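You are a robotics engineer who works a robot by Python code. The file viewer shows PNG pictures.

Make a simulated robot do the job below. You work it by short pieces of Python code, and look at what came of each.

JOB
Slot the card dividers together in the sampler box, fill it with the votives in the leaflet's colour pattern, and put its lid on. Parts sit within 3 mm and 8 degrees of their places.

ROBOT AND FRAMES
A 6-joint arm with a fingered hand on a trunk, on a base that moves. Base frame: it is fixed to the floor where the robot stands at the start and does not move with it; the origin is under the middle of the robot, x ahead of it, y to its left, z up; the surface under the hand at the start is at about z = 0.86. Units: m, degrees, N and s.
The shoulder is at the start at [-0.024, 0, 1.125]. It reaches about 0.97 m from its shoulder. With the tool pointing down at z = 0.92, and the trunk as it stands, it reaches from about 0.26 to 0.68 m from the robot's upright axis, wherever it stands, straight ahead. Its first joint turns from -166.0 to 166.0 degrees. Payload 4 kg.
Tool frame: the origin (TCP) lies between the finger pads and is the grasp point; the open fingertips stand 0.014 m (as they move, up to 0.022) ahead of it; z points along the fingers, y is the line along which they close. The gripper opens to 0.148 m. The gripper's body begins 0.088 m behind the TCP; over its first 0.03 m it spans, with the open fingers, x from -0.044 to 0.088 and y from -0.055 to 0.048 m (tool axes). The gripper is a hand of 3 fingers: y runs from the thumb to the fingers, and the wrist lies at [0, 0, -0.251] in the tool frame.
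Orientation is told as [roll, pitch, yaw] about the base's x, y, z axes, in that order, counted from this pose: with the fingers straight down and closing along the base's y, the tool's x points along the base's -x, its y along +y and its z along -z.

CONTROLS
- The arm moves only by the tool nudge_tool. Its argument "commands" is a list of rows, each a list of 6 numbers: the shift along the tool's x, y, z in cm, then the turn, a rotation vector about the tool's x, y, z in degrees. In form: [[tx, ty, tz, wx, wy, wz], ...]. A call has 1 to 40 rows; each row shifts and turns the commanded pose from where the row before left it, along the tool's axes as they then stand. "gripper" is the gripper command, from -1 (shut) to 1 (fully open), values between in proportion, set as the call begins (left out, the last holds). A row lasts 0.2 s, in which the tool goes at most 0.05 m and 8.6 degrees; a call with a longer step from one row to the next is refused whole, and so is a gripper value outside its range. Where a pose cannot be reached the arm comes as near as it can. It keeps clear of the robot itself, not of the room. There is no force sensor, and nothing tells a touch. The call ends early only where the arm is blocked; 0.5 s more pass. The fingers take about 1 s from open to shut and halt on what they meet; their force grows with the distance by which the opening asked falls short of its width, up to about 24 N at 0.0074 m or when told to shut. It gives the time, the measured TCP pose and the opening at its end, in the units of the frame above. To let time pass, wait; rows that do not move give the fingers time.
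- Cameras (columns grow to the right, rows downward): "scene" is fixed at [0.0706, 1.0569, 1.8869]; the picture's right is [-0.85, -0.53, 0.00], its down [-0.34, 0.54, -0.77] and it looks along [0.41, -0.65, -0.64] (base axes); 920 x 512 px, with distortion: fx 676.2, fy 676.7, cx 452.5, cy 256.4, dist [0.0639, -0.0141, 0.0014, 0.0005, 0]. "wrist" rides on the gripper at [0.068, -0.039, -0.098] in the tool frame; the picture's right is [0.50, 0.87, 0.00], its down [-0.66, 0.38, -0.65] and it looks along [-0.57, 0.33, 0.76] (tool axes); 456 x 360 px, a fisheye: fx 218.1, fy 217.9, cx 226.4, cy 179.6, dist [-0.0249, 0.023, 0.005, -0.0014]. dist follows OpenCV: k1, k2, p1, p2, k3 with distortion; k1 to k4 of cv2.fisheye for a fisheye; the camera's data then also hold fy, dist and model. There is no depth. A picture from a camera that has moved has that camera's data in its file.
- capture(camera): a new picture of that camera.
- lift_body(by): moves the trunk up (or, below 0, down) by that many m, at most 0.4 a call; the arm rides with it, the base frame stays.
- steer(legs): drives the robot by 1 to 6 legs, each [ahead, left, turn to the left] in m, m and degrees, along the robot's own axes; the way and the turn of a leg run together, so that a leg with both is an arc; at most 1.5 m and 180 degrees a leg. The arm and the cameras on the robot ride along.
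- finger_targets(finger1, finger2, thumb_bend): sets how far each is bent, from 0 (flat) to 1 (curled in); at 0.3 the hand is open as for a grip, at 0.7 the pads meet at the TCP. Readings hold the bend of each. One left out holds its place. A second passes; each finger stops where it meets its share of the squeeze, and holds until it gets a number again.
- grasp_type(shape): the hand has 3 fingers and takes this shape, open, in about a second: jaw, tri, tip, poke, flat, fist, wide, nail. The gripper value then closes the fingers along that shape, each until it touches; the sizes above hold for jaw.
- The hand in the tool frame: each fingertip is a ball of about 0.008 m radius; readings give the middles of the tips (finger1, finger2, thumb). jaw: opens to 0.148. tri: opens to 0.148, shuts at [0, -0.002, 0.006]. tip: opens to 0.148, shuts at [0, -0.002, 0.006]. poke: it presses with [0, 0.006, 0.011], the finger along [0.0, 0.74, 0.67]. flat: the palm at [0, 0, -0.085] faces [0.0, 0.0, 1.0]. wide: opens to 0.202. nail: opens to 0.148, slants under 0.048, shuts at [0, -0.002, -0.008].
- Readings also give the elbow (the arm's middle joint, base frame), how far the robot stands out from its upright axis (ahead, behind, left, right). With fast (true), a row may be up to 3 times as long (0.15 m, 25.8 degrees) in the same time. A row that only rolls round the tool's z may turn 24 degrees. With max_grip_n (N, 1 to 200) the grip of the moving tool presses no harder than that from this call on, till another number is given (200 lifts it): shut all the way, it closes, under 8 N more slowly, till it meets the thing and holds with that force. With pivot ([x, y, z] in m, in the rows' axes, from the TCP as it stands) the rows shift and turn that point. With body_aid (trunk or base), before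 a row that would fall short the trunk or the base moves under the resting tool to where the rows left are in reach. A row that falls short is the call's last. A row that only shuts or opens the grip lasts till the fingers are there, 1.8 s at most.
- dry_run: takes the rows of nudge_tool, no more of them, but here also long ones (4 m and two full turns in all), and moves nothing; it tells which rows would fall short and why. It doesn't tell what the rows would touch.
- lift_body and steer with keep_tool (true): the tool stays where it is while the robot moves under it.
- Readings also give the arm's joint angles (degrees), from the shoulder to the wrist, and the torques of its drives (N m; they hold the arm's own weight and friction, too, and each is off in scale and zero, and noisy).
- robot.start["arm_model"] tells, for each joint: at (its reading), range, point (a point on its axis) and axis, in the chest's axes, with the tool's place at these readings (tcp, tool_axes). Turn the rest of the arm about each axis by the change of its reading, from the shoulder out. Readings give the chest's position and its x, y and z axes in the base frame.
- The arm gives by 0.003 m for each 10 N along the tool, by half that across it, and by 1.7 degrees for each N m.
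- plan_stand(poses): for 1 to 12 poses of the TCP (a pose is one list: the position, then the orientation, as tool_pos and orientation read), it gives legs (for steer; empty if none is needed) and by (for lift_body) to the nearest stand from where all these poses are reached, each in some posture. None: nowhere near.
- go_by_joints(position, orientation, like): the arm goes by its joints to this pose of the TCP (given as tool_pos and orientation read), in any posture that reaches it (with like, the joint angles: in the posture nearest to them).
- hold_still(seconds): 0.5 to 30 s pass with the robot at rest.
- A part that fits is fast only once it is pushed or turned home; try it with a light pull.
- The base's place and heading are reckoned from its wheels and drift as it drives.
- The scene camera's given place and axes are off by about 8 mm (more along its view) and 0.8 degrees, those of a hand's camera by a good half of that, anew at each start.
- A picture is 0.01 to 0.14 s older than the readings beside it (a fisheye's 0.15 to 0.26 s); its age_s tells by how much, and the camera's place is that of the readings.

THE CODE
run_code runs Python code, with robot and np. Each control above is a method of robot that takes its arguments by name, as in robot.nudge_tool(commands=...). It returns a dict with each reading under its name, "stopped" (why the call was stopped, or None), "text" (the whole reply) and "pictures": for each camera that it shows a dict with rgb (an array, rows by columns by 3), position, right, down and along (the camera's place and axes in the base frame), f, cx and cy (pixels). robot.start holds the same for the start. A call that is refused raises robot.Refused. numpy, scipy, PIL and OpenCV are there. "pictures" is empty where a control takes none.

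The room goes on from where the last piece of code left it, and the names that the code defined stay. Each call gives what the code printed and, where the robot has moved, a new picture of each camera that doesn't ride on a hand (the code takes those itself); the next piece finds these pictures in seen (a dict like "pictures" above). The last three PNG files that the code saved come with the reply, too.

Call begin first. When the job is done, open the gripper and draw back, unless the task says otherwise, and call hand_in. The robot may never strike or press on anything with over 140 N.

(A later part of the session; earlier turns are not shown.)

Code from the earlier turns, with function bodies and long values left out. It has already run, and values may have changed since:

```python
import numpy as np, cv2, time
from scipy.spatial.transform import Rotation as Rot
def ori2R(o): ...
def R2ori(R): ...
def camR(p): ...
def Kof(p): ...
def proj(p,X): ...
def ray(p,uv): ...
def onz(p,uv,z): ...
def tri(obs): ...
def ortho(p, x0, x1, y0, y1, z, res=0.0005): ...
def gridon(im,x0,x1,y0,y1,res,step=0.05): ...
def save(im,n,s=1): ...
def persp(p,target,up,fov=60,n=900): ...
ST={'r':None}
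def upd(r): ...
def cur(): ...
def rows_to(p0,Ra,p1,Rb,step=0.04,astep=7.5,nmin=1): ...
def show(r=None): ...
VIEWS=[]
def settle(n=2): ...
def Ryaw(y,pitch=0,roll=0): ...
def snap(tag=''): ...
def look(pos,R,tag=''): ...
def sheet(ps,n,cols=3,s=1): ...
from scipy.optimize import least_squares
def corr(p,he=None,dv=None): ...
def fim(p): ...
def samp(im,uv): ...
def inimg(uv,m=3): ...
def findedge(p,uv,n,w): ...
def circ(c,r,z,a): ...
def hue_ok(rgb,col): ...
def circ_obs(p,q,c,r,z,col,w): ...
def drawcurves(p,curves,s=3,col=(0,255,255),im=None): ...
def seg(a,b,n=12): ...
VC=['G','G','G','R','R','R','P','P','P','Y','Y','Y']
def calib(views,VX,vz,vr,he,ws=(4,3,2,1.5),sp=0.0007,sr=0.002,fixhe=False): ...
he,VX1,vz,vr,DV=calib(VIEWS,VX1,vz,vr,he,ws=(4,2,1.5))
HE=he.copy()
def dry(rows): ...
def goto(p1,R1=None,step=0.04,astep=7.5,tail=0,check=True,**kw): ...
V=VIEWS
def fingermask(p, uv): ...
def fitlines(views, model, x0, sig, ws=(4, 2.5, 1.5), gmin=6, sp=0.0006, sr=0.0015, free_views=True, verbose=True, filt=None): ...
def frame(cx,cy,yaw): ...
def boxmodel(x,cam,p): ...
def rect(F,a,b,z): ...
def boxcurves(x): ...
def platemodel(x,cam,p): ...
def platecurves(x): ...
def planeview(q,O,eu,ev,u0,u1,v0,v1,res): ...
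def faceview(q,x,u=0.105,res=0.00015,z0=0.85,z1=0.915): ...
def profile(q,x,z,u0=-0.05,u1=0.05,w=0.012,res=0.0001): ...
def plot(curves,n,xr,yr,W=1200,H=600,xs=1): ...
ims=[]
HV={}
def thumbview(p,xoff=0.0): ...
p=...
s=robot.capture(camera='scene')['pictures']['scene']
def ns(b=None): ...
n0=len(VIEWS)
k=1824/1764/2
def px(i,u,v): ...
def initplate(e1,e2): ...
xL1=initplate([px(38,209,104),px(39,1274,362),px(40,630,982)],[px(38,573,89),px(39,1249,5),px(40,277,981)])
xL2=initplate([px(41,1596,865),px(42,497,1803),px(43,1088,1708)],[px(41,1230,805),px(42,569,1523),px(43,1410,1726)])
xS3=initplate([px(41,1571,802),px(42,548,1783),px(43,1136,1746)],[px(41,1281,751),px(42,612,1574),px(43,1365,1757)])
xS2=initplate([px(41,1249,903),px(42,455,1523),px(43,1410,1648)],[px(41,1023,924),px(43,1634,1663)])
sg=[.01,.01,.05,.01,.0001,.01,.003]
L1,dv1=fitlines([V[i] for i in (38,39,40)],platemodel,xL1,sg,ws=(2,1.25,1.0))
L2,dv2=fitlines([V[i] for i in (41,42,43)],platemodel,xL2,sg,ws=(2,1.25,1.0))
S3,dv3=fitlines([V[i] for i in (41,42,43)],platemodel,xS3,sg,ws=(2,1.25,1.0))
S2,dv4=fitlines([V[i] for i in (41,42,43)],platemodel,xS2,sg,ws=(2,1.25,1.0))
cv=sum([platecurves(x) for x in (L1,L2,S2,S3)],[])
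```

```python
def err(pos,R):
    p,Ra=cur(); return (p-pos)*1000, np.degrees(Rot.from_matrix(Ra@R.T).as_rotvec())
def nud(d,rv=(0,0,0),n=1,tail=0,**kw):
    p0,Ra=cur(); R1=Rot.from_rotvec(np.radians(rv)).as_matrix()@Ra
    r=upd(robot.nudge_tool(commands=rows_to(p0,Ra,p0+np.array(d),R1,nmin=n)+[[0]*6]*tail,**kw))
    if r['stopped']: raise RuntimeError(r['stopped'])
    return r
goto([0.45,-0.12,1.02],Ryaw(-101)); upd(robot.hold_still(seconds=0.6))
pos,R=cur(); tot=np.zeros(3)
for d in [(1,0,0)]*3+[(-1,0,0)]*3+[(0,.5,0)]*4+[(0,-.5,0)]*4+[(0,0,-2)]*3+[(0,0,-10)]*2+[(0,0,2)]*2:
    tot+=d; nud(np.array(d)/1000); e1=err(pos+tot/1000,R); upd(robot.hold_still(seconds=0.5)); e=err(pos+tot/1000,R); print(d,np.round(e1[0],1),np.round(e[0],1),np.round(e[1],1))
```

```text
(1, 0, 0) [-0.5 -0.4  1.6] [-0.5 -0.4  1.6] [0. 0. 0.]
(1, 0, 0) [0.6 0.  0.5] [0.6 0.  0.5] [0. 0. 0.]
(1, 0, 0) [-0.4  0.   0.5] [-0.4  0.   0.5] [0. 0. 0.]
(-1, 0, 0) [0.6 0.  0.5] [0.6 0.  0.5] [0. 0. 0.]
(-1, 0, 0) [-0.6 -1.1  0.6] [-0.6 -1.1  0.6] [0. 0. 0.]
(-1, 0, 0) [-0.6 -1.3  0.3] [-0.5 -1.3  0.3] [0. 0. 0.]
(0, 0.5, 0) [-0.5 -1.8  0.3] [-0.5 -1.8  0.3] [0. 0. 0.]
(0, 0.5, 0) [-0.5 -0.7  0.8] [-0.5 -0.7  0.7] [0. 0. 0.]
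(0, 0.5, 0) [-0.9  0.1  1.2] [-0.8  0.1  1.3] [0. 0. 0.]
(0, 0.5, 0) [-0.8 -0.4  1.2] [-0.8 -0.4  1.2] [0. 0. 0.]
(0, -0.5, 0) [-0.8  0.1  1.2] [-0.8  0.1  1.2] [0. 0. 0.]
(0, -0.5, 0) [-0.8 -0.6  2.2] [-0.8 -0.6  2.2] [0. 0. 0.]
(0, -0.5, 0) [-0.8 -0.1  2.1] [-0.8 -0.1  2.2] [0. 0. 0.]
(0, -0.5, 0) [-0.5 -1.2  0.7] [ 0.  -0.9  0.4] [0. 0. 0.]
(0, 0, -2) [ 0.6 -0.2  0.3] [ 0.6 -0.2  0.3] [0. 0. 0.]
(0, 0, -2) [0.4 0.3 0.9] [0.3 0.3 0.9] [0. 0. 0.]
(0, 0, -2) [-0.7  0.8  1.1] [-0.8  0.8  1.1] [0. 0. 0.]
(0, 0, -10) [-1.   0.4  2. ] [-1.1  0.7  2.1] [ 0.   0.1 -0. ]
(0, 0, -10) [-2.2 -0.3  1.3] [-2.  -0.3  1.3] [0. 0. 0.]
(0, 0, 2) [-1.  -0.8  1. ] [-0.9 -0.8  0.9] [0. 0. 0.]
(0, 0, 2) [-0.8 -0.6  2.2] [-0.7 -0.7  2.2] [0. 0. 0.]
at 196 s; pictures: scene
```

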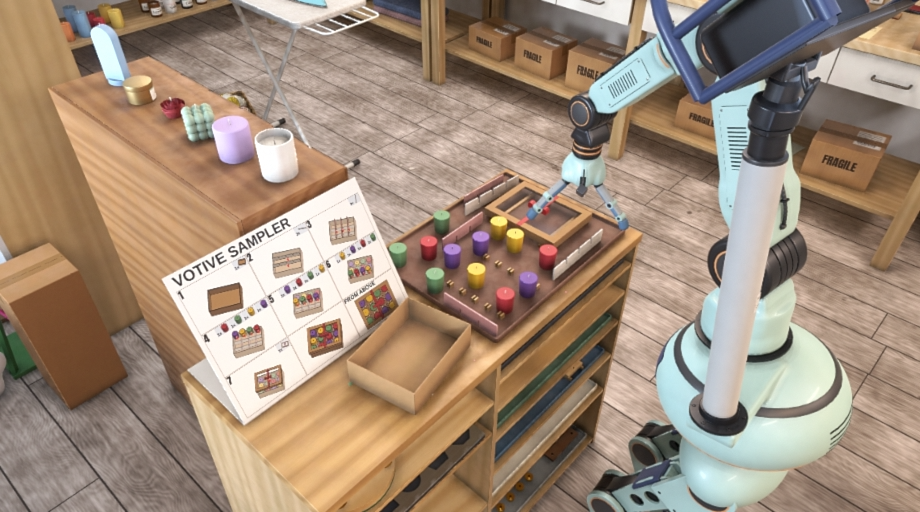

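```python
CMD={'p':None,'R':None}; RES=[]
def resync(): CMD['p'],CMD['R']=cur()
def send(rows,check=False,**kw):
    if check:
        ok,t=dry(rows)
        if not ok: raise RuntimeError(t)
    r=upd(robot.nudge_tool(commands=rows,**kw))
    for row in rows:
        CMD['p']=CMD['p']+CMD['R']@np.array(row[:3])/100; CMD['R']=CMD['R']@Rot.from_rotvec(np.radians(row[3:])).as_matrix()
    e=err(CMD['p'],CMD['R']); RES.append(np.r_[CMD['p'],e[0],e[1]])
    if r['stopped']: raise RuntimeError(r['stopped'])
    return r
def mv(p1,R1=None,step=0.04,astep=7.5,tail=0,check=True,**kw):
    R1=CMD['R'] if R1 is None else R1
    rows=rows_to(CMD['p'],CMD['R'],np.array(p1,float),R1,step,astep)+[[0]*6]*tail
    for i in range(0,len(rows),40): r=send(rows[i:i+40],check,**kw)
    return r
def rel(d,**kw): return mv(CMD['p']+np.array(d,float),**kw)
def wait(t=0.5): return upd(robot.hold_still(seconds=t))
resync(); mv([0.50,-0.02,1.0],Ryaw(-41)); wait()
def fixedcam(p,p0):
    q=dict(p); 
    for k in ('position','right','down','along'): q[k]=p0[k]
    return q
p0=snap('t'); q0=corr(p0); c0=CMD['p'].copy(); t0=cur()[0]
def gray(q): return cv2.cvtColor(ortho(q,0.46,0.62,-0.10,0.09,0.912,0.0004),cv2.COLOR_RGB2GRAY).astype(np.float32)
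def votc(p,q,ks,VXl,ws=(4,2,1.5),z=None):
    z=vz if z is None else z; out=[]
    for k in ks:
        c=VXl[k].copy()
        for w in ws:
            a,e,n=circ_obs(p,q,c,vr,z,VC[k],w)
            if len(a)<10: c=c*np.nan; break
            c=least_squares(lambda c:((proj(q,circ(c,vr,z,a))-e)*n).sum(1),c,loss='cauchy',f_scale=0.4,x_scale=0.001).x
        out.append(c)
    return np.array(out)
ks=[4,5,8,9,10,7]; v0=votc(p0,q0,ks,VX1,ws=(6,4,2,1.5)); print((v0-VX1[ks])*1000); VT=VX1.copy(); VT[ks]=v0
for d in [(1,0,0)]*3+[(-1,0,0)]*3+[(0,.5,0)]*3+[(0,-.5,0)]*3+[(30,0,0),(-30,0,0),(-30,0,0),(30,0,0),(0,30,0),(0,-30,0),(0,-30,0),(0,30,0),(0,0,40),(0,0,-40),(0,0,-30),(0,0,30)]:
    rel(np.array(d)/1000,check=False); wait(); p=snap('t'); VIEWS.pop()
    q=corr(fixedcam(p,p0)); q['position']=q['position']+CMD['p']-c0
    dvv=-np.nanmean(votc(p,q,ks,VT,ws=(3,1.5))-v0,0)
    print(d,'vision-cmd',np.round(dvv*1000,2),'read-cmd',np.round(err(CMD['p'],CMD['R'])[0],1),np.round(err(CMD['p'],CMD['R'])[1],1))
```

```text
[[0.9873 0.9391]
 [0.4839 0.8946]
 [0.7384 0.7185]
 [1.1974 0.6916]
 [0.32   0.5588]
 [0.6399 0.2518]]
(1, 0, 0) vision-cmd [-0.16  0.45] read-cmd [-0.   0.2 -1.2] [ 0.  -0.3 -0.1]
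(1, 0, 0) vision-cmd [-0.4   0.14] read-cmd [ 0.8 -0.  -1.3] [ 0.  -0.3 -0.1]
(1, 0, 0) vision-cmd [-1.38  0.12] read-cmd [-0.2 -0.  -1.3] [ 0.  -0.3 -0.1]
(-1, 0, 0) vision-cmd [-0.39  0.13] read-cmd [ 0.8 -0.  -1.3] [ 0.  -0.3 -0.1]
(-1, 0, 0) vision-cmd [-0.79  0.42] read-cmd [ 1.4  0.7 -2.3] [ 0.  -0.3 -0.1]
(-1, 0, 0) vision-cmd [-0.02 -0.04] read-cmd [ 0.5 -0.9 -0.3] [ 0.  -0.3 -0.1]
(0, 0.5, 0) vision-cmd [-0.   -0.51] read-cmd [ 0.5 -1.4 -0.3] [ 0.  -0.3 -0.1]
(0, 0.5, 0) vision-cmd [-0.45 -0.1 ] read-cmd [ 0.4 -0.7 -1.4] [ 0.  -0.3 -0.1]
(0, 0.5, 0) vision-cmd [-0.93  0.31] read-cmd [-0.3 -0.3 -2.1] [ 0.  -0.3 -0.1]
(0, -0.5, 0) vision-cmd [-0.87  0.74] read-cmd [-0.3  0.2 -2.1] [ 0.  -0.3 -0.1]
(0, -0.5, 0) vision-cmd [-0.34  0.45] read-cmd [ 0.4  1.1 -1.5] [ 0.  -0.3 -0.1]
(0, -0.5, 0) vision-cmd [-1.23  0.39] read-cmd [-0.2 -0.  -0.7] [ 0.  -0.3 -0.1]
(30, 0, 0) vision-cmd [-1.4  -0.14] read-cmd [ 0.5 -1.  -0.4] [ 0.3  0.  -0.1]
(-30, 0, 0) vision-cmd [-1.61 -0.19] read-cmd [ 0.9 -1.1 -0.6] [ 0.3  0.  -0.1]
(-30, 0, 0) vision-cmd [-1.97 -0.71] read-cmd [ 0.4 -2.1 -0.1] [ 0.3  0.  -0.1]
(30, 0, 0) vision-cmd [-2.05 -1.55] read-cmd [ 0.1 -2.1 -1.6] [ 0.3  0.  -0.1]
(0, 30, 0) vision-cmd [-3.49 -0.27] read-cmd [ 0.1 -2.2 -3.3] [ 0.1  0.  -0.1]
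(0, -30, 0) vision-cmd [-3.15 -0.98] read-cmd [ 0.3  0.6 -2.3] [ 0.1  0.  -0.1]
(0, -30, 0) vision-cmd [-3.   -0.08] read-cmd [-2.4  0.5 -2.5] [ 0.1 -0.1  0.1]
(0, 30, 0) vision-cmd [-2.07  0.27] read-cmd [ 0.8 -0.3 -3.9] [ 0.2 -0.1 -0.1]
(0, 0, 40) vision-cmd [-0.98  1.17] read-cmd [ 1.1 -0.  -2.1] [ 0.3  0.  -0.1]
(0, 0, -40) vision-cmd [-1.81  2.17] read-cmd [ 0.2  1.  -2.4] [ 0.2 -0.1 -0.1]
(0, 0, -30) vision-cmd [-0.94  1.18] read-cmd [-0.6  1.2 -2.4] [ 0.3  0.  -0.1]
(0, 0, 30) vision-cmd [-0.18 -0.11] read-cmd [ 2.2 -1.2 -1.9] [ 0.2 -0.1 -0.1]
at 224 s; pictures: scene
```

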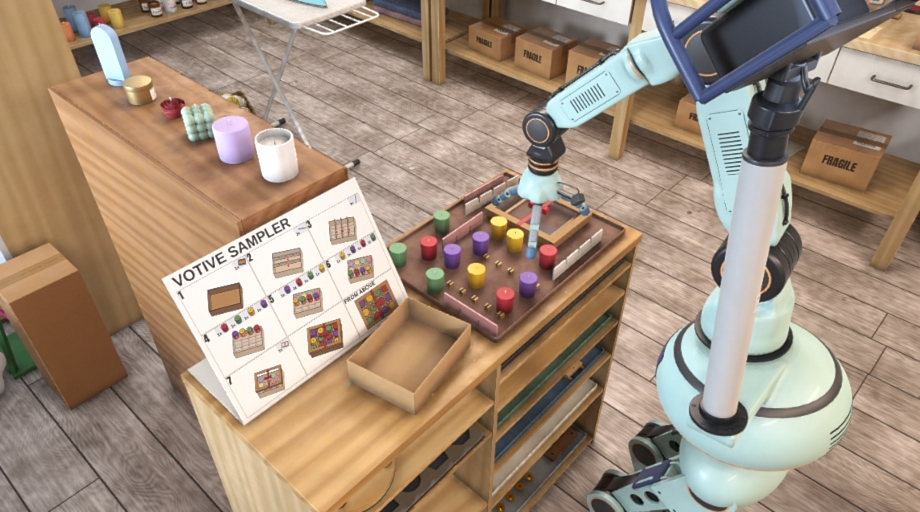

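```python
def locv(p,VXl,ks,ws=(4,2,1.5),sp=0.005,sr=0.001,z=None):
    z=vz if z is None else z; dv=np.zeros(6)
    for w in ws:
        q=corr(p,None,dv); O=[]
        for k in ks:
            a,e,n=circ_obs(p,q,VXl[k],vr,z,VC[k],w)
            if len(a)>8: O.append((circ(VXl[k],vr,z,a),e,n))
        X,e,n=[np.vstack(o) for o in zip(*O)]
        def f(dv):
            d=((proj(corr(p,None,dv),X)-e)*n).sum(1); return np.r_[np.sign(d)*np.sqrt(np.log1p((d/0.5)**2)),dv[:3]/sp,dv[3:]/sr]
        dv=least_squares(f,dv,x_scale=0.001).x
    return dv
resync(); T=[]
for d in [(0,0,0)]+[(.5,0,0)]*4+[(0,0,0)]*2+[(-.5,0,0)]*4+[(0,.3,0)]*4+[(0,-.3,0)]*4+[(0,0,-2)]*6+[(0,0,12),(30,0,0),(-30,0,0),(0,30,0),(0,-30,0)]:
    rel(np.array(d)/1000,check=False); wait(); p=snap('t'); VIEWS.pop()
    dv=locv(p,VX1,range(12)); tr=p['tp']+dv[:3]
    print(d,'true-cmd',np.round((tr-CMD['p'])*1000,2),'true-read',np.round(dv[:3]*1000,2),np.round(np.degrees(dv[3:]),2),ST['r']['chest position'],ST['r']['robot x, y, heading'],ST['r']['joint angles'])
```

```text
(0, 0, 0) true-cmd [-3.01  0.59  1.11] true-read [-2.91  0.59  1.11] [-0.05 -0.01  0.09] [0.0496, 0.0259, 1.1296] [0.1019, 0.016, -11.0] [-5.7, 11.2, 0.0, 116.7, -0.8, 44.6, -53.8]
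(0.5, 0, 0) true-cmd [-3.42  0.59  1.1 ] true-read [-2.92  0.59  1.1 ] [-0.05 -0.01  0.1 ] [0.0496, 0.0259, 1.1296] [0.1019, 0.016, -11.0] [-5.7, 11.2, 0.0, 116.7, -0.8, 44.6, -53.8]
(0.5, 0, 0) true-cmd [-4.02  0.59  1.1 ] true-read [-2.92  0.59  1.1 ] [-0.05 -0.01  0.09] [0.0496, 0.0259, 1.1296] [0.1019, 0.016, -11.0] [-5.7, 11.2, 0.0, 116.7, -0.8, 44.6, -53.8]
(0.5, 0, 0) true-cmd [-3.36  0.44  0.95] true-read [-2.46 -1.76 -0.05] [-0.04  0.04  0.12] [0.0496, 0.0259, 1.1296] [0.1019, 0.016, -11.0] [-5.8, 11.2, 0.0, 116.5, -0.9, 44.8, -53.7]
(0.5, 0, 0) true-cmd [-3.65 -0.13  1.28] true-read [-2.45 -1.63 -0.02] [-0.06  0.04  0.12] [0.0496, 0.0259, 1.1296] [0.1019, 0.016, -11.0] [-5.9, 11.3, 0.0, 116.5, -0.9, 44.8, -53.6]
(0, 0, 0) true-cmd [-3.65 -0.12  1.26] true-read [-2.45 -1.62 -0.04] [-0.07  0.04  0.12] [0.0496, 0.0259, 1.1296] [0.1019, 0.016, -11.0] [-5.9, 11.3, 0.0, 116.5, -0.9, 44.8, -53.6]
(0, 0, 0) true-cmd [-3.63 -0.1   1.22] true-read [-2.43 -1.6  -0.08] [-0.07  0.04  0.12] [0.0496, 0.0259, 1.1296] [0.1019, 0.016, -11.0] [-5.9, 11.3, 0.0, 116.5, -0.9, 44.8, -53.6]
(-0.5, 0, 0) true-cmd [-3.15 -0.1   1.26] true-read [-2.45 -1.6  -0.04] [-0.07  0.04  0.11] [0.0496, 0.0259, 1.1296] [0.1019, 0.016, -11.0] [-5.9, 11.3, 0.0, 116.5, -0.9, 44.8, -53.6]
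(-0.5, 0, 0) true-cmd [-1.89 -0.65  0.93] true-read [-2.39 -1.65 -0.07] [-0.06  0.05  0.1 ] [0.0496, 0.0259, 1.1296] [0.1019, 0.016, -11.0] [-5.8, 11.2, 0.0, 116.6, -0.9, 44.7, -53.7]
(-0.5, 0, 0) true-cmd [-1.29 -0.65  0.92] true-read [-2.39 -1.65 -0.08] [-0.06  0.04  0.1 ] [0.0496, 0.0259, 1.1296] [0.1019, 0.016, -11.0] [-5.8, 11.2, 0.0, 116.6, -0.9, 44.7, -53.7]
(-0.5, 0, 0) true-cmd [-4.12  1.41  0.89] true-read [-2.92 -0.09  0.09] [-0.06  0.02  0.17] [0.0496, 0.0259, 1.1296] [0.1019, 0.016, -11.0] [-5.8, 11.2, 0.0, 116.8, -0.9, 44.6, -53.7]
(0, 0.3, 0) true-cmd [-4.12  1.1   0.91] true-read [-2.92 -0.1   0.11] [-0.06  0.02  0.17] [0.0496, 0.0259, 1.1296] [0.1019, 0.016, -11.0] [-5.8, 11.2, 0.0, 116.8, -0.9, 44.6, -53.7]
(0, 0.3, 0) true-cmd [-3.8   1.02  2.23] true-read [-1.8  -0.68  1.03] [-0.06 -0.02  0.16] [0.0496, 0.0259, 1.1296] [0.1019, 0.016, -11.0] [-5.9, 11.1, 0.0, 116.9, -0.9, 44.5, -53.6]
(0, 0.3, 0) true-cmd [-3.4   0.38  0.7 ] true-read [-1.9  -0.82 -0.8 ] [-0.03  0.05  0.16] [0.0495, 0.0259, 1.1296] [0.1019, 0.016, -11.0] [-5.8, 10.9, 0.0, 117.0, -0.9, 44.6, -53.7]
(0, 0.3, 0) true-cmd [-4.53 -0.74  1.05] true-read [-1.13 -2.04  0.55] [-0.08 -0.01  0.16] [0.0496, 0.0259, 1.1296] [0.1019, 0.016, -11.0] [-5.9, 10.8, 0.0, 117.2, -0.9, 44.6, -53.5]
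(0, -0.3, 0) true-cmd [-2.91  0.77  1.16] true-read [-1.11 -1.23  0.36] [-0.09  0.02  0.15] [0.0496, 0.0259, 1.1296] [0.1019, 0.016, -11.0] [-5.9, 11.0, 0.0, 116.9, -0.9, 44.7, -53.6]
(0, -0.3, 0) true-cmd [-3.58  0.73  2.6 ] true-read [-0.38 -1.07  0.4 ] [-0.07 -0.    0.15] [0.0496, 0.0259, 1.1296] [0.1019, 0.016, -11.0] [-5.8, 10.9, 0.0, 117.0, -0.9, 44.6, -53.7]
(0, -0.3, 0) true-cmd [-3.72  0.92  2.61] true-read [-0.52 -1.18  0.51] [-0.06 -0.    0.15] [0.0496, 0.0259, 1.1296] [0.1019, 0.016, -11.0] [-5.8, 10.9, 0.0, 117.0, -0.9, 44.6, -53.7]
(0, -0.3, 0) true-cmd [-3.43  0.24  1.18] true-read [-1.73 -0.66 -0.72] [-0.03  0.06  0.15] [0.0496, 0.0259, 1.1296] [0.1019, 0.016, -11.0] [-5.7, 11.0, 0.0, 116.9, -0.8, 44.7, -53.8]
(0, 0, -2) true-cmd [-3.76 -0.55  1.49] true-read [-1.56 -0.95 -0.21] [-0.05  0.03  0.12] [0.0496, 0.0259, 1.1296] [0.1019, 0.016, -11.0] [-5.7, 11.2, 0.0, 117.0, -0.8, 44.4, -53.8]
(0, 0, -2) true-cmd [-4.38  0.44  0.28] true-read [-2.28 -1.16 -0.22] [-0.08  0.07  0.12] [0.0496, 0.0259, 1.1296] [0.1019, 0.016, -11.0] [-5.7, 11.4, 0.0, 117.2, -0.8, 44.0, -53.8]
(0, 0, -2) true-cmd [-2.7   0.95 -0.09] true-read [-1.3   0.35  0.01] [0.02 0.03 0.13] [0.0496, 0.0259, 1.1296] [0.1019, 0.016, -11.0] [-5.7, 11.6, 0.0, 117.3, -0.9, 43.7, -53.8]
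(0, 0, -2) true-cmd [-3.67  0.14  1.3 ] true-read [-1.87 -0.56  0.7 ] [-0.01  0.04  0.19] [0.0496, 0.0259, 1.1296] [0.1019, 0.016, -11.0] [-5.7, 11.8, 0.0, 117.4, -0.9, 43.4, -53.8]
(0, 0, -2) true-cmd [-2.92  0.05  0.3 ] true-read [-0.92 -0.95  0.2 ] [-0.08 -0.02  0.2 ] [0.0496, 0.0259, 1.1296] [0.1019, 0.016, -11.0] [-5.8, 11.9, 0.0, 117.6, -0.9, 43.0, -53.6]
(0, 0, -2) true-cmd [-2.89  1.61  0.  ] true-read [-1.59  0.41 -1.1 ] [-0.03  0.04  0.1 ] [0.0496, 0.0259, 1.1296] [0.1019, 0.016, -11.0] [-5.8, 12.1, 0.0, 117.7, -0.9, 42.8, -53.6]
(0, 0, 12) true-cmd [-5.17  0.38  1.42] true-read [-2.77 -0.72  0.92] [-0.02  0.01  0.11] [0.0496, 0.0259, 1.1296] [0.1019, 0.016, -11.0] [-5.8, 11.0, 0.0, 117.1, -0.9, 44.5, -53.7]
(30, 0, 0) true-cmd [-3.41  2.2  -1.21] true-read [-2.21  0.   -0.01] [-0.07  0.04  0.18] [0.0495, 0.0259, 1.1296] [0.1019, 0.016, -11.0] [-6.2, 14.7, 0.0, 111.3, -0.9, 46.6, -53.3]
(-30, 0, 0) true-cmd [-3.15 -1.18 -1.56] true-read [-1.95 -1.18 -0.16] [-0.12  0.02  0.21] [0.0497, 0.0259, 1.1296] [0.1019, 0.016, -11.0] [-5.8, 11.2, 0.0, 117.0, -0.9, 44.4, -53.7]
(0, 30, 0) true-cmd [-2.32 -0.79  0.43] true-read [-0.32 -0.29  0.03] [-0.08  0.04  0.11] [0.0496, 0.0258, 1.1296] [0.1019, 0.016, -11.0] [-10.0, 11.0, 0.0, 117.2, -1.6, 44.4, -49.0]
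(0, -30, 0) true-cmd [-2.61 -0.83  1.79] true-read [-2.01 -1.63  0.79] [-0.04  0.03  0.14] [0.0494, 0.0267, 1.1295] [0.1019, 0.016, -11.0] [-5.6, 11.2, 0.0, 116.7, -0.8, 44.6, -53.9]
at 253 s; pictures: scene
```

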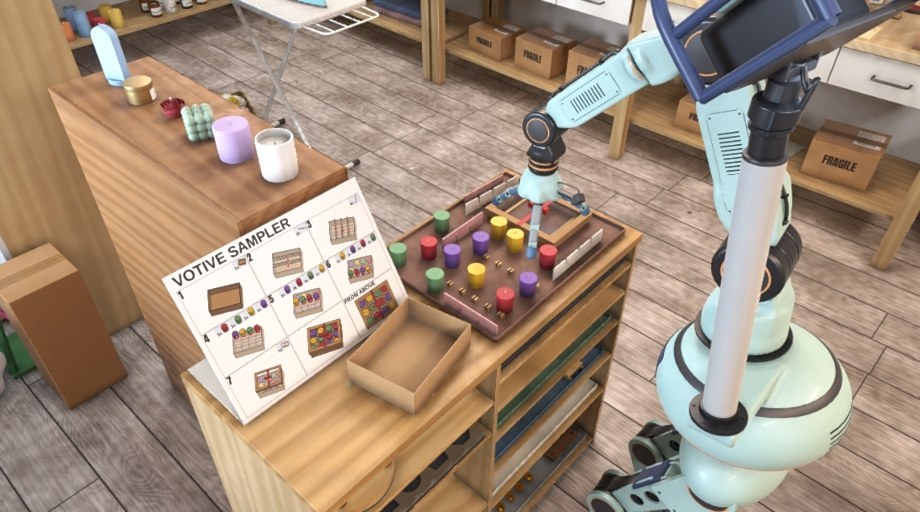

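```python
def ballcurve(q,c,r=0.008):
    d=c-q['position']; D=np.linalg.norm(d); d/=D; a=np.cross(d,[0.3,0.5,0.1]); a/=np.linalg.norm(a); b=np.cross(d,a); t=np.linspace(0,2*np.pi,40)
    return c-d*r*r/D+(np.outer(np.cos(t),a)+np.outer(np.sin(t),b))*r*np.sqrt(1-r*r/D/D)
ims=[]
for g,p in HV.items():
    q=corr(p); r=0.008+0.148*(g+1)/4
    tips=np.array([[0.866*r,0.5*r,0.006],[-0.866*r,0.5*r,0.006],[0,-r,0.006]]); tips=p['tips']
    im=drawcurves(q,[ballcurve(q,p['tp']+p['tR']@t) for t in tips],6); ims.append(im[110*6:230*6,130*6:330*6])
sheet(ims[1:],'a.png',1)
p=HV[-0.87]; print(p['tR'].T@(p['position']-p['tp']), p['tR'].T@(corr(p)['position']-p['tp']))
```

```text
[ 0.0697 -0.0393 -0.0993] [ 0.07   -0.0407 -0.1014]
at 253 s; pictures: a.png
```

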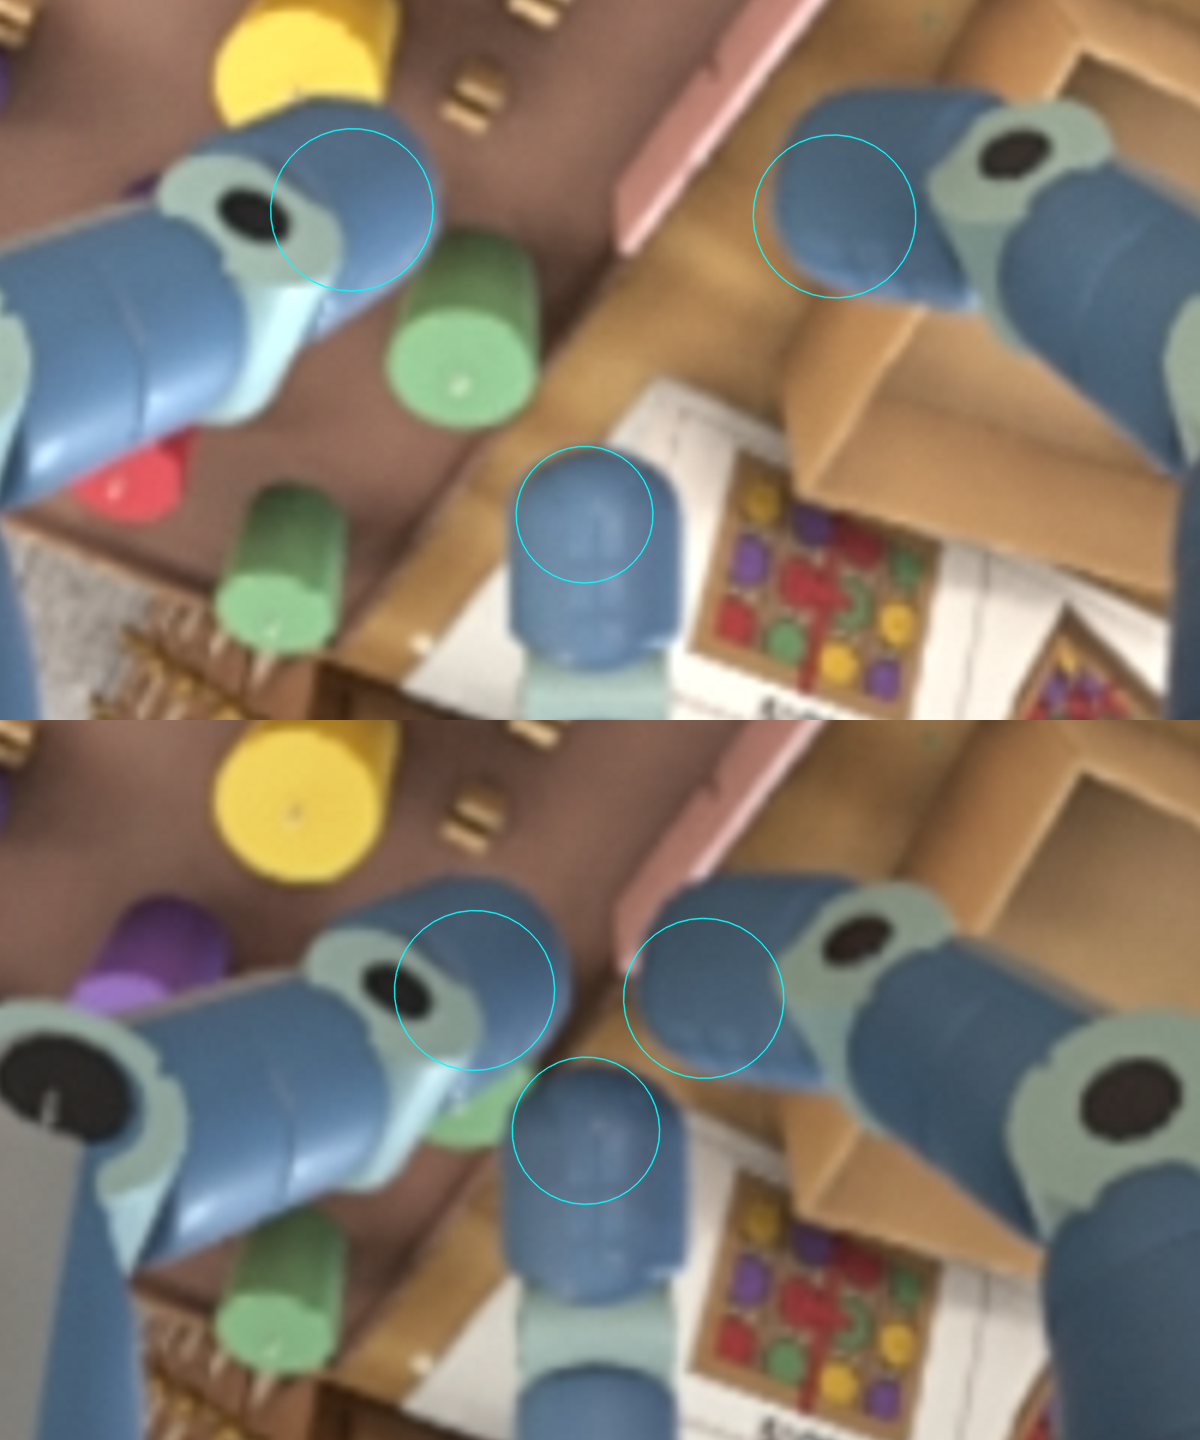

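```python
O=np.array([np.r_[p['tR'].T@(p['position']-p['tp'])*1000,np.degrees(Rot.from_matrix((V[0]['tR'].T@camR(V[0])).T@p['tR'].T@camR(p)).as_rotvec())] for p in VIEWS])
print(np.round(O[:46],2)); print(O.mean(0),O.std(0)); print(V[0]['tR'].T@camR(V[0]))
```

```text
[[  69.63  -40.25  -99.37   -0.     -0.      0.  ]
 [  69.09  -39.86  -99.39    0.19    0.15   -0.14]
 [  69.05  -38.94  -99.08    0.02   -0.06    0.07]
 [  68.68  -39.41 -100.07    0.04   -0.03    0.03]
 [  66.91  -40.94  -98.65    0.11    0.08    0.01]
 [  65.88  -38.59  -99.68    0.07   -0.04   -0.09]
 [  66.13  -40.2   -98.72    0.1    -0.16   -0.16]
 [  66.97  -38.03  -99.63    0.03    0.01   -0.16]
 [  67.19  -40.74 -100.32    0.03    0.08   -0.01]
 [  67.71  -39.68 -100.14    0.17    0.02    0.01]
 [  68.38  -39.44  -99.3     0.17   -0.09   -0.16]
 [  68.48  -38.25  -98.4    -0.01   -0.05   -0.03]
 [  68.84  -40.59  -97.96   -0.05   -0.03   -0.08]
 [  66.32  -40.    -98.49    0.12   -0.01   -0.1 ]
 [  67.99  -39.81  -98.14    0.03   -0.12    0.  ]
 [  67.03  -40.97  -99.     -0.01    0.09   -0.01]
 [  67.36  -39.35  -99.19    0.12   -0.08   -0.19]
 [  67.73  -40.11  -98.31   -0.01    0.04    0.03]
 [  68.29  -40.92  -98.54   -0.06   -0.02   -0.07]
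 [  69.45  -37.83  -97.99   -0.07    0.     -0.13]
 [  66.71  -39.56  -99.63    0.02   -0.13   -0.01]
 [  67.5   -40.17  -98.58    0.05   -0.     -0.09]
 [  67.24  -37.95  -98.93    0.11    0.07    0.05]
 [  66.54  -37.27 -100.29    0.09   -0.07    0.05]
 [  65.65  -39.79  -99.42    0.2    -0.08   -0.01]
 [  69.58  -40.58  -99.83    0.01    0.01    0.01]
 [  67.94  -38.92  -98.86    0.     -0.05    0.07]
 [  69.71  -39.3   -99.29    0.01    0.03   -0.05]
 [  69.71  -39.3   -99.29    0.01    0.03   -0.06]
 [  69.71  -39.3   -99.29    0.01    0.03   -0.06]
 [  69.71  -39.3   -99.29    0.01    0.03   -0.06]
 [  69.71  -39.3   -99.29    0.01    0.03   -0.05]
 [  69.71  -39.3   -99.29    0.01    0.03   -0.05]
 [  69.71  -39.3   -99.29    0.01    0.03   -0.05]
 [  69.71  -39.3   -99.29    0.01    0.03   -0.05]
 [  69.71  -39.3   -99.29    0.01    0.03   -0.05]
 [  69.71  -39.3   -99.29    0.01    0.03   -0.05]
 [  69.71  -39.3   -99.29    0.01    0.03   -0.05]
 [  67.89  -39.99  -97.74    0.04   -0.01   -0.01]
 [  66.74  -40.75 -100.67    0.15    0.16   -0.14]
 [  67.72  -40.11  -98.92    0.13    0.15   -0.04]
 [  68.95  -37.76 -100.56   -0.02    0.19   -0.03]
 [  67.46  -38.24  -98.22    0.03    0.18    0.  ]
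 [  68.65  -39.76  -99.05    0.11    0.02   -0.09]
 [  69.06  -41.49  -99.29    0.14    0.15   -0.07]]
[ 68.2558 -39.5228 -99.1666   0.048    0.0153  -0.0466] [1.249  0.934  0.669  0.0666 0.0793 0.0622]
[[ 0.4992 -0.6554 -0.5667]
 [ 0.8665  0.3772  0.327 ]
 [-0.0005 -0.6543  0.7562]]
at 253 s; pictures: none, as the robot has not moved
```

```python
uq=[p for i,p in enumerate(VIEWS) if not (28<=i<=37)]
OFFp=np.mean([p['tR'].T@(p['position']-p['tp']) for p in uq],0)
OFFR=Rot.from_matrix([p['tR'].T@camR(p) for p in uq]).mean().as_matrix(); print(OFFp,OFFR)
def fuse(p):
    if p.get('fused'): return p
    Rt=Rot.from_matrix([p['tR'],camR(p)@OFFR.T]).mean().as_matrix()
    tp=(p['tp']+p['position']-Rt@OFFp)/2
    p['tp_read']=p['tp']; p['tp']=tp; p['tR']=Rt; p['position']=tp+Rt@OFFp; p['right'],p['down'],p['along']=(Rt@OFFR).T; p['fused']=True; return p
for p in VIEWS: fuse(p)
def corr(p,he=None,dv=None):
    he=HE if he is None else he
    R=np.array([p['right'],p['down'],p['along']]).T; pos=p['position']+R@he[:3]; R=R@Rot.from_rotvec(he[3:]).as_matrix(); q=dict(p)
    if dv is not None:
        Q=Rot.from_rotvec(dv[3:]).as_matrix(); pos=p['tp']+Q@(pos-p['tp'])+dv[:3]; R=Q@R; q['tp']=p['tp']+dv[:3]; q['tR']=Q@p['tR']
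    q['position']=pos; q['right'],q['down'],q['along']=R.T; return q
def snap(tag='',keep=True):
    r=robot.capture(camera='wrist'); p=dict(r['pictures']['wrist']); rr=ST['r']
    p['tp']=np.array(rr['tool_pos'],float); p['tR']=ori2R(rr['orientation']); p['tag']=tag; p['tips']=np.array(rr['fingertips']); p['base']=rr['robot x, y, heading']; p['q']=rr['joint angles']
    p['cmd']=(CMD['p'].copy(),CMD['R'].copy()); fuse(p); fim(p)
    if keep: VIEWS.append(p)
    return p
he,VX1,vz,vr,DV=calib(VIEWS[:15],VX1,vz,vr,HE,ws=(2,1.5)); HE=he.copy(); print(DV[:,:3].std(0)*1000,np.degrees(DV[:,3:]).std(0))
print('cam in tool',OFFp+OFFR@HE[:3])
for d in [(0,0,0)]+[(.5,0,0)]*4+[(-.5,0,0)]*4+[(0,.3,0)]*4+[(0,-.3,0)]*4+[(0,0,-2)]*6+[(0,0,12),(30,0,0),(-30,0,0),(0,30,0),(0,-30,0)]:
    rel(np.array(d)/1000,check=False); wait(); p=snap('t',False)
    dv=locv(p,VX1,range(12)); tr=p['tp']+dv[:3]
    print(d,'true-cmd',np.round((tr-CMD['p'])*1000,2),'true-fused',np.round(dv[:3]*1000,2),'true-read',np.round((tr-p['tp_read'])*1000,2),np.round(np.degrees(dv[3:]),2))
```

```text
[ 0.0678 -0.0396 -0.0991] [[ 0.4998 -0.6556 -0.566 ]
 [ 0.8661  0.3782  0.3267]
 [-0.0001 -0.6535  0.7569]]
2 5156 0.46437176331747954 [-0.9606  0.4963 -1.6958] [-0.3907 -0.2381 -0.0056] [0.9116 0.0197]
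1.5 5174 0.44092588159751295 [-0.9237  0.4522 -1.6997] [-0.394  -0.2455 -0.0023] [0.9115 0.0197]
[0.4623 0.5447 0.3736] [0.0547 0.0385 0.0422]
cam in tool [ 0.068  -0.0408 -0.1007]
(0, 0, 0) true-cmd [-2.94 -1.48 -0.16] true-fused [-2.01 -1.95 -0.27] true-read [-2.34 -2.28 -1.26] [-0.05  0.03  0.12]
(0.5, 0, 0) true-cmd [-3.5  -1.4   0.88] true-fused [-2.33 -0.91  0.11] true-read [-1.8  -0.9  -0.62] [-0.03  0.04  0.07]
(0.5, 0, 0) true-cmd [-3.03 -0.94  0.81] true-fused [-2.15 -1.18 -0.4 ] true-read [-2.53 -1.04 -0.49] [-0.03 -0.01  0.12]
(0.5, 0, 0) true-cmd [-3.53 -1.01  0.86] true-fused [-2.15 -1.25 -0.45] true-read [-2.53 -1.11 -0.54] [-0.02 -0.    0.13]
(0.5, 0, 0) true-cmd [-4.05 -1.01  0.88] true-fused [-2.12 -1.25 -0.43] true-read [-2.55 -1.11 -0.52] [-0.02 -0.    0.13]
(-0.5, 0, 0) true-cmd [-3.56 -1.    0.85] true-fused [-2.12 -1.24 -0.41] true-read [-2.56 -1.1  -0.45] [-0.03 -0.01  0.13]
(-0.5, 0, 0) true-cmd [-3.08 -1.    0.86] true-fused [-2.14 -1.24 -0.4 ] true-read [-2.58 -1.1  -0.44] [-0.03 -0.01  0.12]
(-0.5, 0, 0) true-cmd [-3.92 -0.56  0.71] true-fused [-2.12 -1.56  1.09] true-read [-2.22 -1.06  1.21] [-0.06  0.03  0.11]
(-0.5, 0, 0) true-cmd [-3.92  0.2   0.78] true-fused [-1.94 -1.21  0.13] true-read [-2.32 -0.9   0.48] [-0.06  0.03  0.12]
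(0, 0.3, 0) true-cmd [-3.91 -0.08  0.76] true-fused [-1.93 -1.2   0.16] true-read [-2.31 -0.88  0.56] [-0.06  0.03  0.13]
(0, 0.3, 0) true-cmd [-3.11  0.25 -0.11] true-fused [-2.39 -0.43 -0.39] true-read [-2.61 -0.55 -0.31] [-0.04  0.01  0.13]
(0, 0.3, 0) true-cmd [-3.48 -0.34  0.42] true-fused [-2.47 -0.86 -0.16] true-read [-2.78 -1.34  0.12] [-0.04  0.01  0.11]
(0, 0.3, 0) true-cmd [-3.98  0.21  0.29] true-fused [-2.46 -1.1   0.53] true-read [-2.28 -1.29  0.79] [-0.06  0.02  0.13]
(0, -0.3, 0) true-cmd [-4.88  0.08  0.41] true-fused [-0.88 -0.79  0.02] true-read [-1.28  0.08  0.01] [-0.04 -0.    0.12]
(0, -0.3, 0) true-cmd [-4.32 -0.63  0.31] true-fused [-1.93 -1.26  0.72] true-read [-2.32 -1.93  0.01] [-0.05  0.01  0.1 ]
(0, -0.3, 0) true-cmd [-4.32 -0.34  0.32] true-fused [-1.93 -1.31  0.73] true-read [-2.32 -1.94  0.02] [-0.05  0.01  0.11]
(0, -0.3, 0) true-cmd [-4.3  -0.04  0.3 ] true-fused [-1.91 -1.31  0.7 ] true-read [-2.3  -1.94 -0.  ] [-0.05  0.01  0.11]
(0, 0, -2) true-cmd [-4.23  0.03  0.84] true-fused [-1.52 -1.29 -0.04] true-read [-1.63 -0.87  0.74] [-0.06  0.    0.11]
(0, 0, -2) true-cmd [-4.12  0.04  0.32] true-fused [-1.49 -1.04 -0.24] true-read [-1.92 -1.26 -0.88] [-0.04  0.    0.13]
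(0, 0, -2) true-cmd [-4.14  0.06  0.36] true-fused [-0.91 -1.08  0.01] true-read [-1.74 -1.14 -0.04] [-0.03  0.05  0.11]
(0, 0, -2) true-cmd [-4.11  0.14  0.86] true-fused [-1.94 -1.87 -0.31] true-read [-2.61 -1.96 -0.54] [-0.04  0.04  0.12]
(0, 0, -2) true-cmd [-4.12  0.17  0.82] true-fused [-1.57 -1.06 -0.83] true-read [-2.12 -0.23 -0.78] [-0.02  0.    0.13]
(0, 0, -2) true-cmd [-4.17  0.01  0.85] true-fused [-2.17 -1.21  0.16] true-read [-2.87 -1.79 -0.25] [-0.06  0.    0.14]
(0, 0, 12) true-cmd [-3.99 -0.04  0.9 ] true-fused [-1.79 -1.09  0.27] true-read [-2.69 -0.94  0.4 ] [-0.07  0.01  0.09]
(30, 0, 0) true-cmd [-4.49 -0.52  0.22] true-fused [-1.32 -1.38  0.05] true-read [-1.89 -1.02  0.02] [-0.04  0.05  0.09]
(-30, 0, 0) true-cmd [-4.44  0.59 -0.17] true-fused [-2.68 -0.54  0.44] true-read [-3.14 -0.51  0.53] [-0.03  0.02  0.19]
(0, 30, 0) true-cmd [-5.43 -0.62 -0.24] true-fused [-1.72 -1.85 -0.19] true-read [-2.93 -2.72 -0.94] [-0.06  0.02  0.18]
(0, -30, 0) true-cmd [-4.84  0.24  0.57] true-fused [-2.   -1.19  0.07] true-read [-2.94 -1.16 -0.43] [-0.03 -0.01  0.09]
at 280 s; pictures: scene
```

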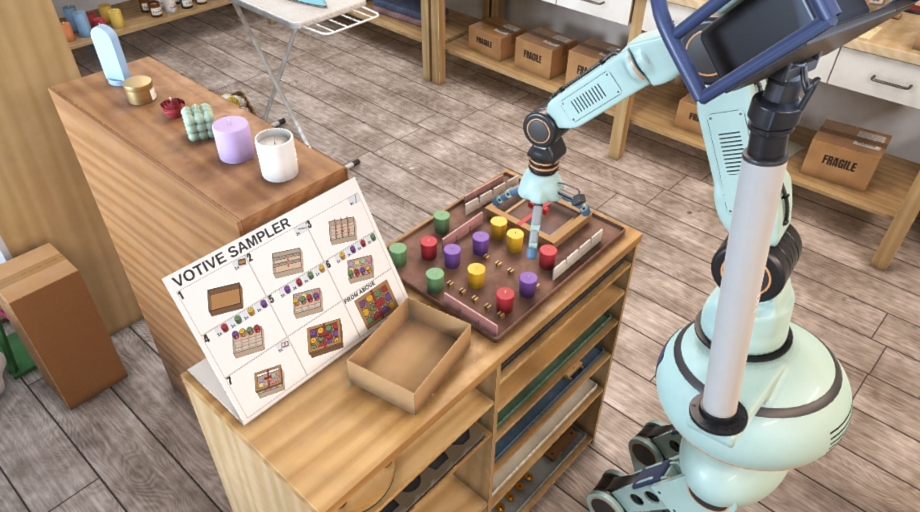

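```python
lib6=r'''
def fingerchains(tips):
    C=[]
    for t,az in zip(tips,(30,150,270)):
        e=np.array([np.cos(np.radians(az)),np.sin(np.radians(az)),0]); r=t@e; Z=np.array([0,0,1.])
        tip=e*r+Z*t[2]; dip=tip+e*0.0094-Z*0.0174; base=e*0.038-Z*0.092
        d=dip-base; L=np.linalg.norm(d); l1,l2=0.0555,0.0337; a=(l1*l1-l2*l2+L*L)/(2*L); h=np.sqrt(max(l1*l1-a*a,0)); u=d/L
        nrm=e-u*(u@e); nrm/=np.linalg.norm(nrm); pip=base+u*a+nrm*h
        C.append([tip,dip,pip,base])
    return np.array(C)
def hidden(q,X,rad=0.0125):
    P=np.vstack([np.linspace(c[i],c[i+1],8) for c in fingerchains(q['tips']) for i in range(3)])@q['tR'].T+q['tp']-q['position']
    D=X-q['position']; L=np.linalg.norm(D,axis=1); D=D/L[:,None]; s=D@P.T; d2=(P*P).sum(1)[None]-s*s
    return ((d2<rad*rad)&(s<L[:,None]+0.008)&(s>0)).any(1)
def fitrigid(q,edges,t0,Rm0,st,sr,ws=(3,2,1.25),gmin=6,filt=None,ret=False):
    # edges(cam in object frame)-> points, tangents ; st, sr: priors in the object's axes
    x=np.zeros(6); sg=np.r_[st,sr]
    pose=lambda x:(t0+Rm0@x[:3],Rm0@Rot.from_rotvec(x[3:]).as_matrix())
    for w in ws:
        t,R=pose(x); P,T=edges(R.T@(q['position']-t)); X=P@R.T+t
        uv=proj(q,X); tt=proj(q,X+T@R.T*1e-4)-uv; tt/=np.linalg.norm(tt,axis=1)[:,None]; n=np.c_[tt[:,1],-tt[:,0]]
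        e,g=findedge(q,uv,n,w); ok=inimg(e)&(g>gmin)&~hidden(q,X)
        if filt is not None: ok&=filt(q,X,e,n)
        def f(x):
            t,R=pose(x); d=((proj(q,P[ok]@R.T+t)-e[ok])*n[ok]).sum(1); return np.r_[np.sign(d)*np.sqrt(np.log1p((d/0.4)**2))*0.6,x/sg]
        S=least_squares(f,x,x_scale=0.001); x=S.x
    t,R=pose(x); sd=np.sqrt(np.diag(np.linalg.inv(S.jac.T@S.jac)))
    d=((proj(q,P[ok]@R.T+t)-e[ok])*n[ok]).sum(1)
    return t,R,dict(n=int(ok.sum()),mad=float(np.median(np.abs(d))),sd=np.r_[sd[:3]*1000,np.degrees(sd[3:])].round(2),e=e[ok],P=P[ok],d=d)
def segs2(S):
    return np.vstack([seg(A,B,n) for A,B,n in S]),np.vstack([np.tile((np.array(B,float)-A)/np.linalg.norm(np.array(B,float)-A),(n,1)) for A,B,n in S])
PH,TH,PITCH=0.036,0.003,0.0497
HL={'L':0.0977,'S':0.0728}
def plate_edges(kind,bottom=True):
    # origin: middle of the top edge; x along, z up
    hl=HL[kind]; h=TH/2
    def ed(c):
        s=1 if c[1]>0 else -1; S=[]
        cuts=[-hl,-PITCH,0,PITCH,hl] if kind=='L' else [-hl,-PITCH/2,PITCH/2,hl]
        for a,b in zip(cuts[:-1],cuts[1:]):
            S.append(((a+.007,-s*h,0),(b-.007,-s*h,0),10))
            if abs(c[1])>0.02 and bottom: S.append(((a+.007,s*h,-PH),(b-.007,s*h,-PH),10))
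        for k in (1,-1):
            if abs(c[1])>0.02:
                v=s*h if k*c[0]<hl else -s*h; S.append(((k*hl,v,-PH+.005),(k*hl,v,-.004),10))
            if k*c[0]<hl: S.append(((k*hl,-.0005,0),(k*hl,.0005,0),3))
        return segs2(S)
    return ed
def plate_outline(kind,t,R):
    hl=HL[kind]; C=[]
    for v in (-TH/2,TH/2):
        if kind=='L':
            pts=[(-hl,-PH),(-hl,0)]
            for s in (-PITCH,0,PITCH): pts+=[(s-.004,0),(s-.002,-.004),(s-.002,-PH/2),(s+.002,-PH/2),(s+.002,-.004),(s+.004,0)]
            pts+=[(hl,0),(hl,-PH),(-hl,-PH)]
        else:
            pts=[(-hl,0),(-hl,-PH)]
            for s in (-PITCH/2,PITCH/2): pts+=[(s-.004,-PH),(s-.002,-PH+.004),(s-.002,-PH/2),(s+.002,-PH/2),(s+.002,-PH+.004),(s+.004,-PH)]
            pts+=[(hl,-PH),(hl,0),(-hl,0)]
        P=np.array([(a,v,b) for a,b in pts]); C.append(np.vstack([seg(P[i],P[i+1],8) for i in range(len(P)-1)])@R.T+t)
    return C
def Rz(a): return Rot.from_euler('z',a,degrees=True).as_matrix()
def eul(R): return Rot.from_matrix(R).as_euler('xyz',degrees=True)
def overlay(q,curves,name,s=4,box=(40,0,416,300),pts=None):
    im=drawcurves(q,curves,s)
    if pts is not None:
        for u in pts: cv2.circle(im,tuple(np.round((u+0.5)*s-0.5).astype(int)),1,(255,0,255),-1)
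    im=im[box[1]*s:box[3]*s,box[0]*s:box[2]*s]
    if name: save(im,name)
    return im
'''
open('lib6.py','w').write(lib6); exec(lib6)
def gw(w): return w/0.074-1
resync(); mv([0.45,-0.14,1.0],Ryaw(-101.2))
upd(robot.grasp_type(shape='jaw')); send([[0]*6]*5,gripper=gw(0.024))
t1=np.array([L1[0],L1[1],0.9003]); R1=Rz(np.degrees(L1[2]))
GY=-0.0032
def grasp_pose(t,R,u,depth=0.008,flip=False,gy=None):
    gy=GY if gy is None else gy
    Rt=R@np.diag([1.,-1,-1]) if not flip else R@np.diag([-1.,1,-1])
    return t+R@np.array([u,0,-depth+0.006])-Rt[:,1]*gy,Rt
gp,gR=grasp_pose(t1,R1,-0.0248); print(gp,R2ori(gR))
mv(gp+[0,0,0.05],gR); mv(gp+[0,0,0.022],step=0.01); wait(); p=snap('L1'); q=corr(p); show()
t,R,I=fitrigid(q,plate_edges('L'),t1,R1,[.005,.005,.0005],[.002,.002,.03]); print(t,eul(R),I['n'],I['mad'],I['sd'])
print('plate in tool',q['tR'].T@(t-q['tp']),eul(q['tR'].T@R))
overlay(q,plate_outline('L',t,R),'a.png',pts=I['e']); save(p['rgb'],'b.png',3)
```

```text
[ 0.4289 -0.1455  0.8983] [   0.        0.     -101.2244]
t 288.9 pos [0.4272, -0.146, 0.9207] ori [0.3, -0.3, -101.5] w 0.0232 bend [0.64, 0.64, 0.64] q [14.6, 16.2, 0.0, 127.4, 3.8, 28.9, -17.6]
[ 0.4312 -0.1208  0.9001] [-0.0673  0.011  78.4959] 80 0.1385707973383037 [0.82 0.16 0.47 0.1  0.11 0.08]
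plate in tool [ 0.0255 -0.0006  0.0206] [-179.7699    0.245     0.176 ]
at 289 s; pictures: scene, a.png, b.png
```

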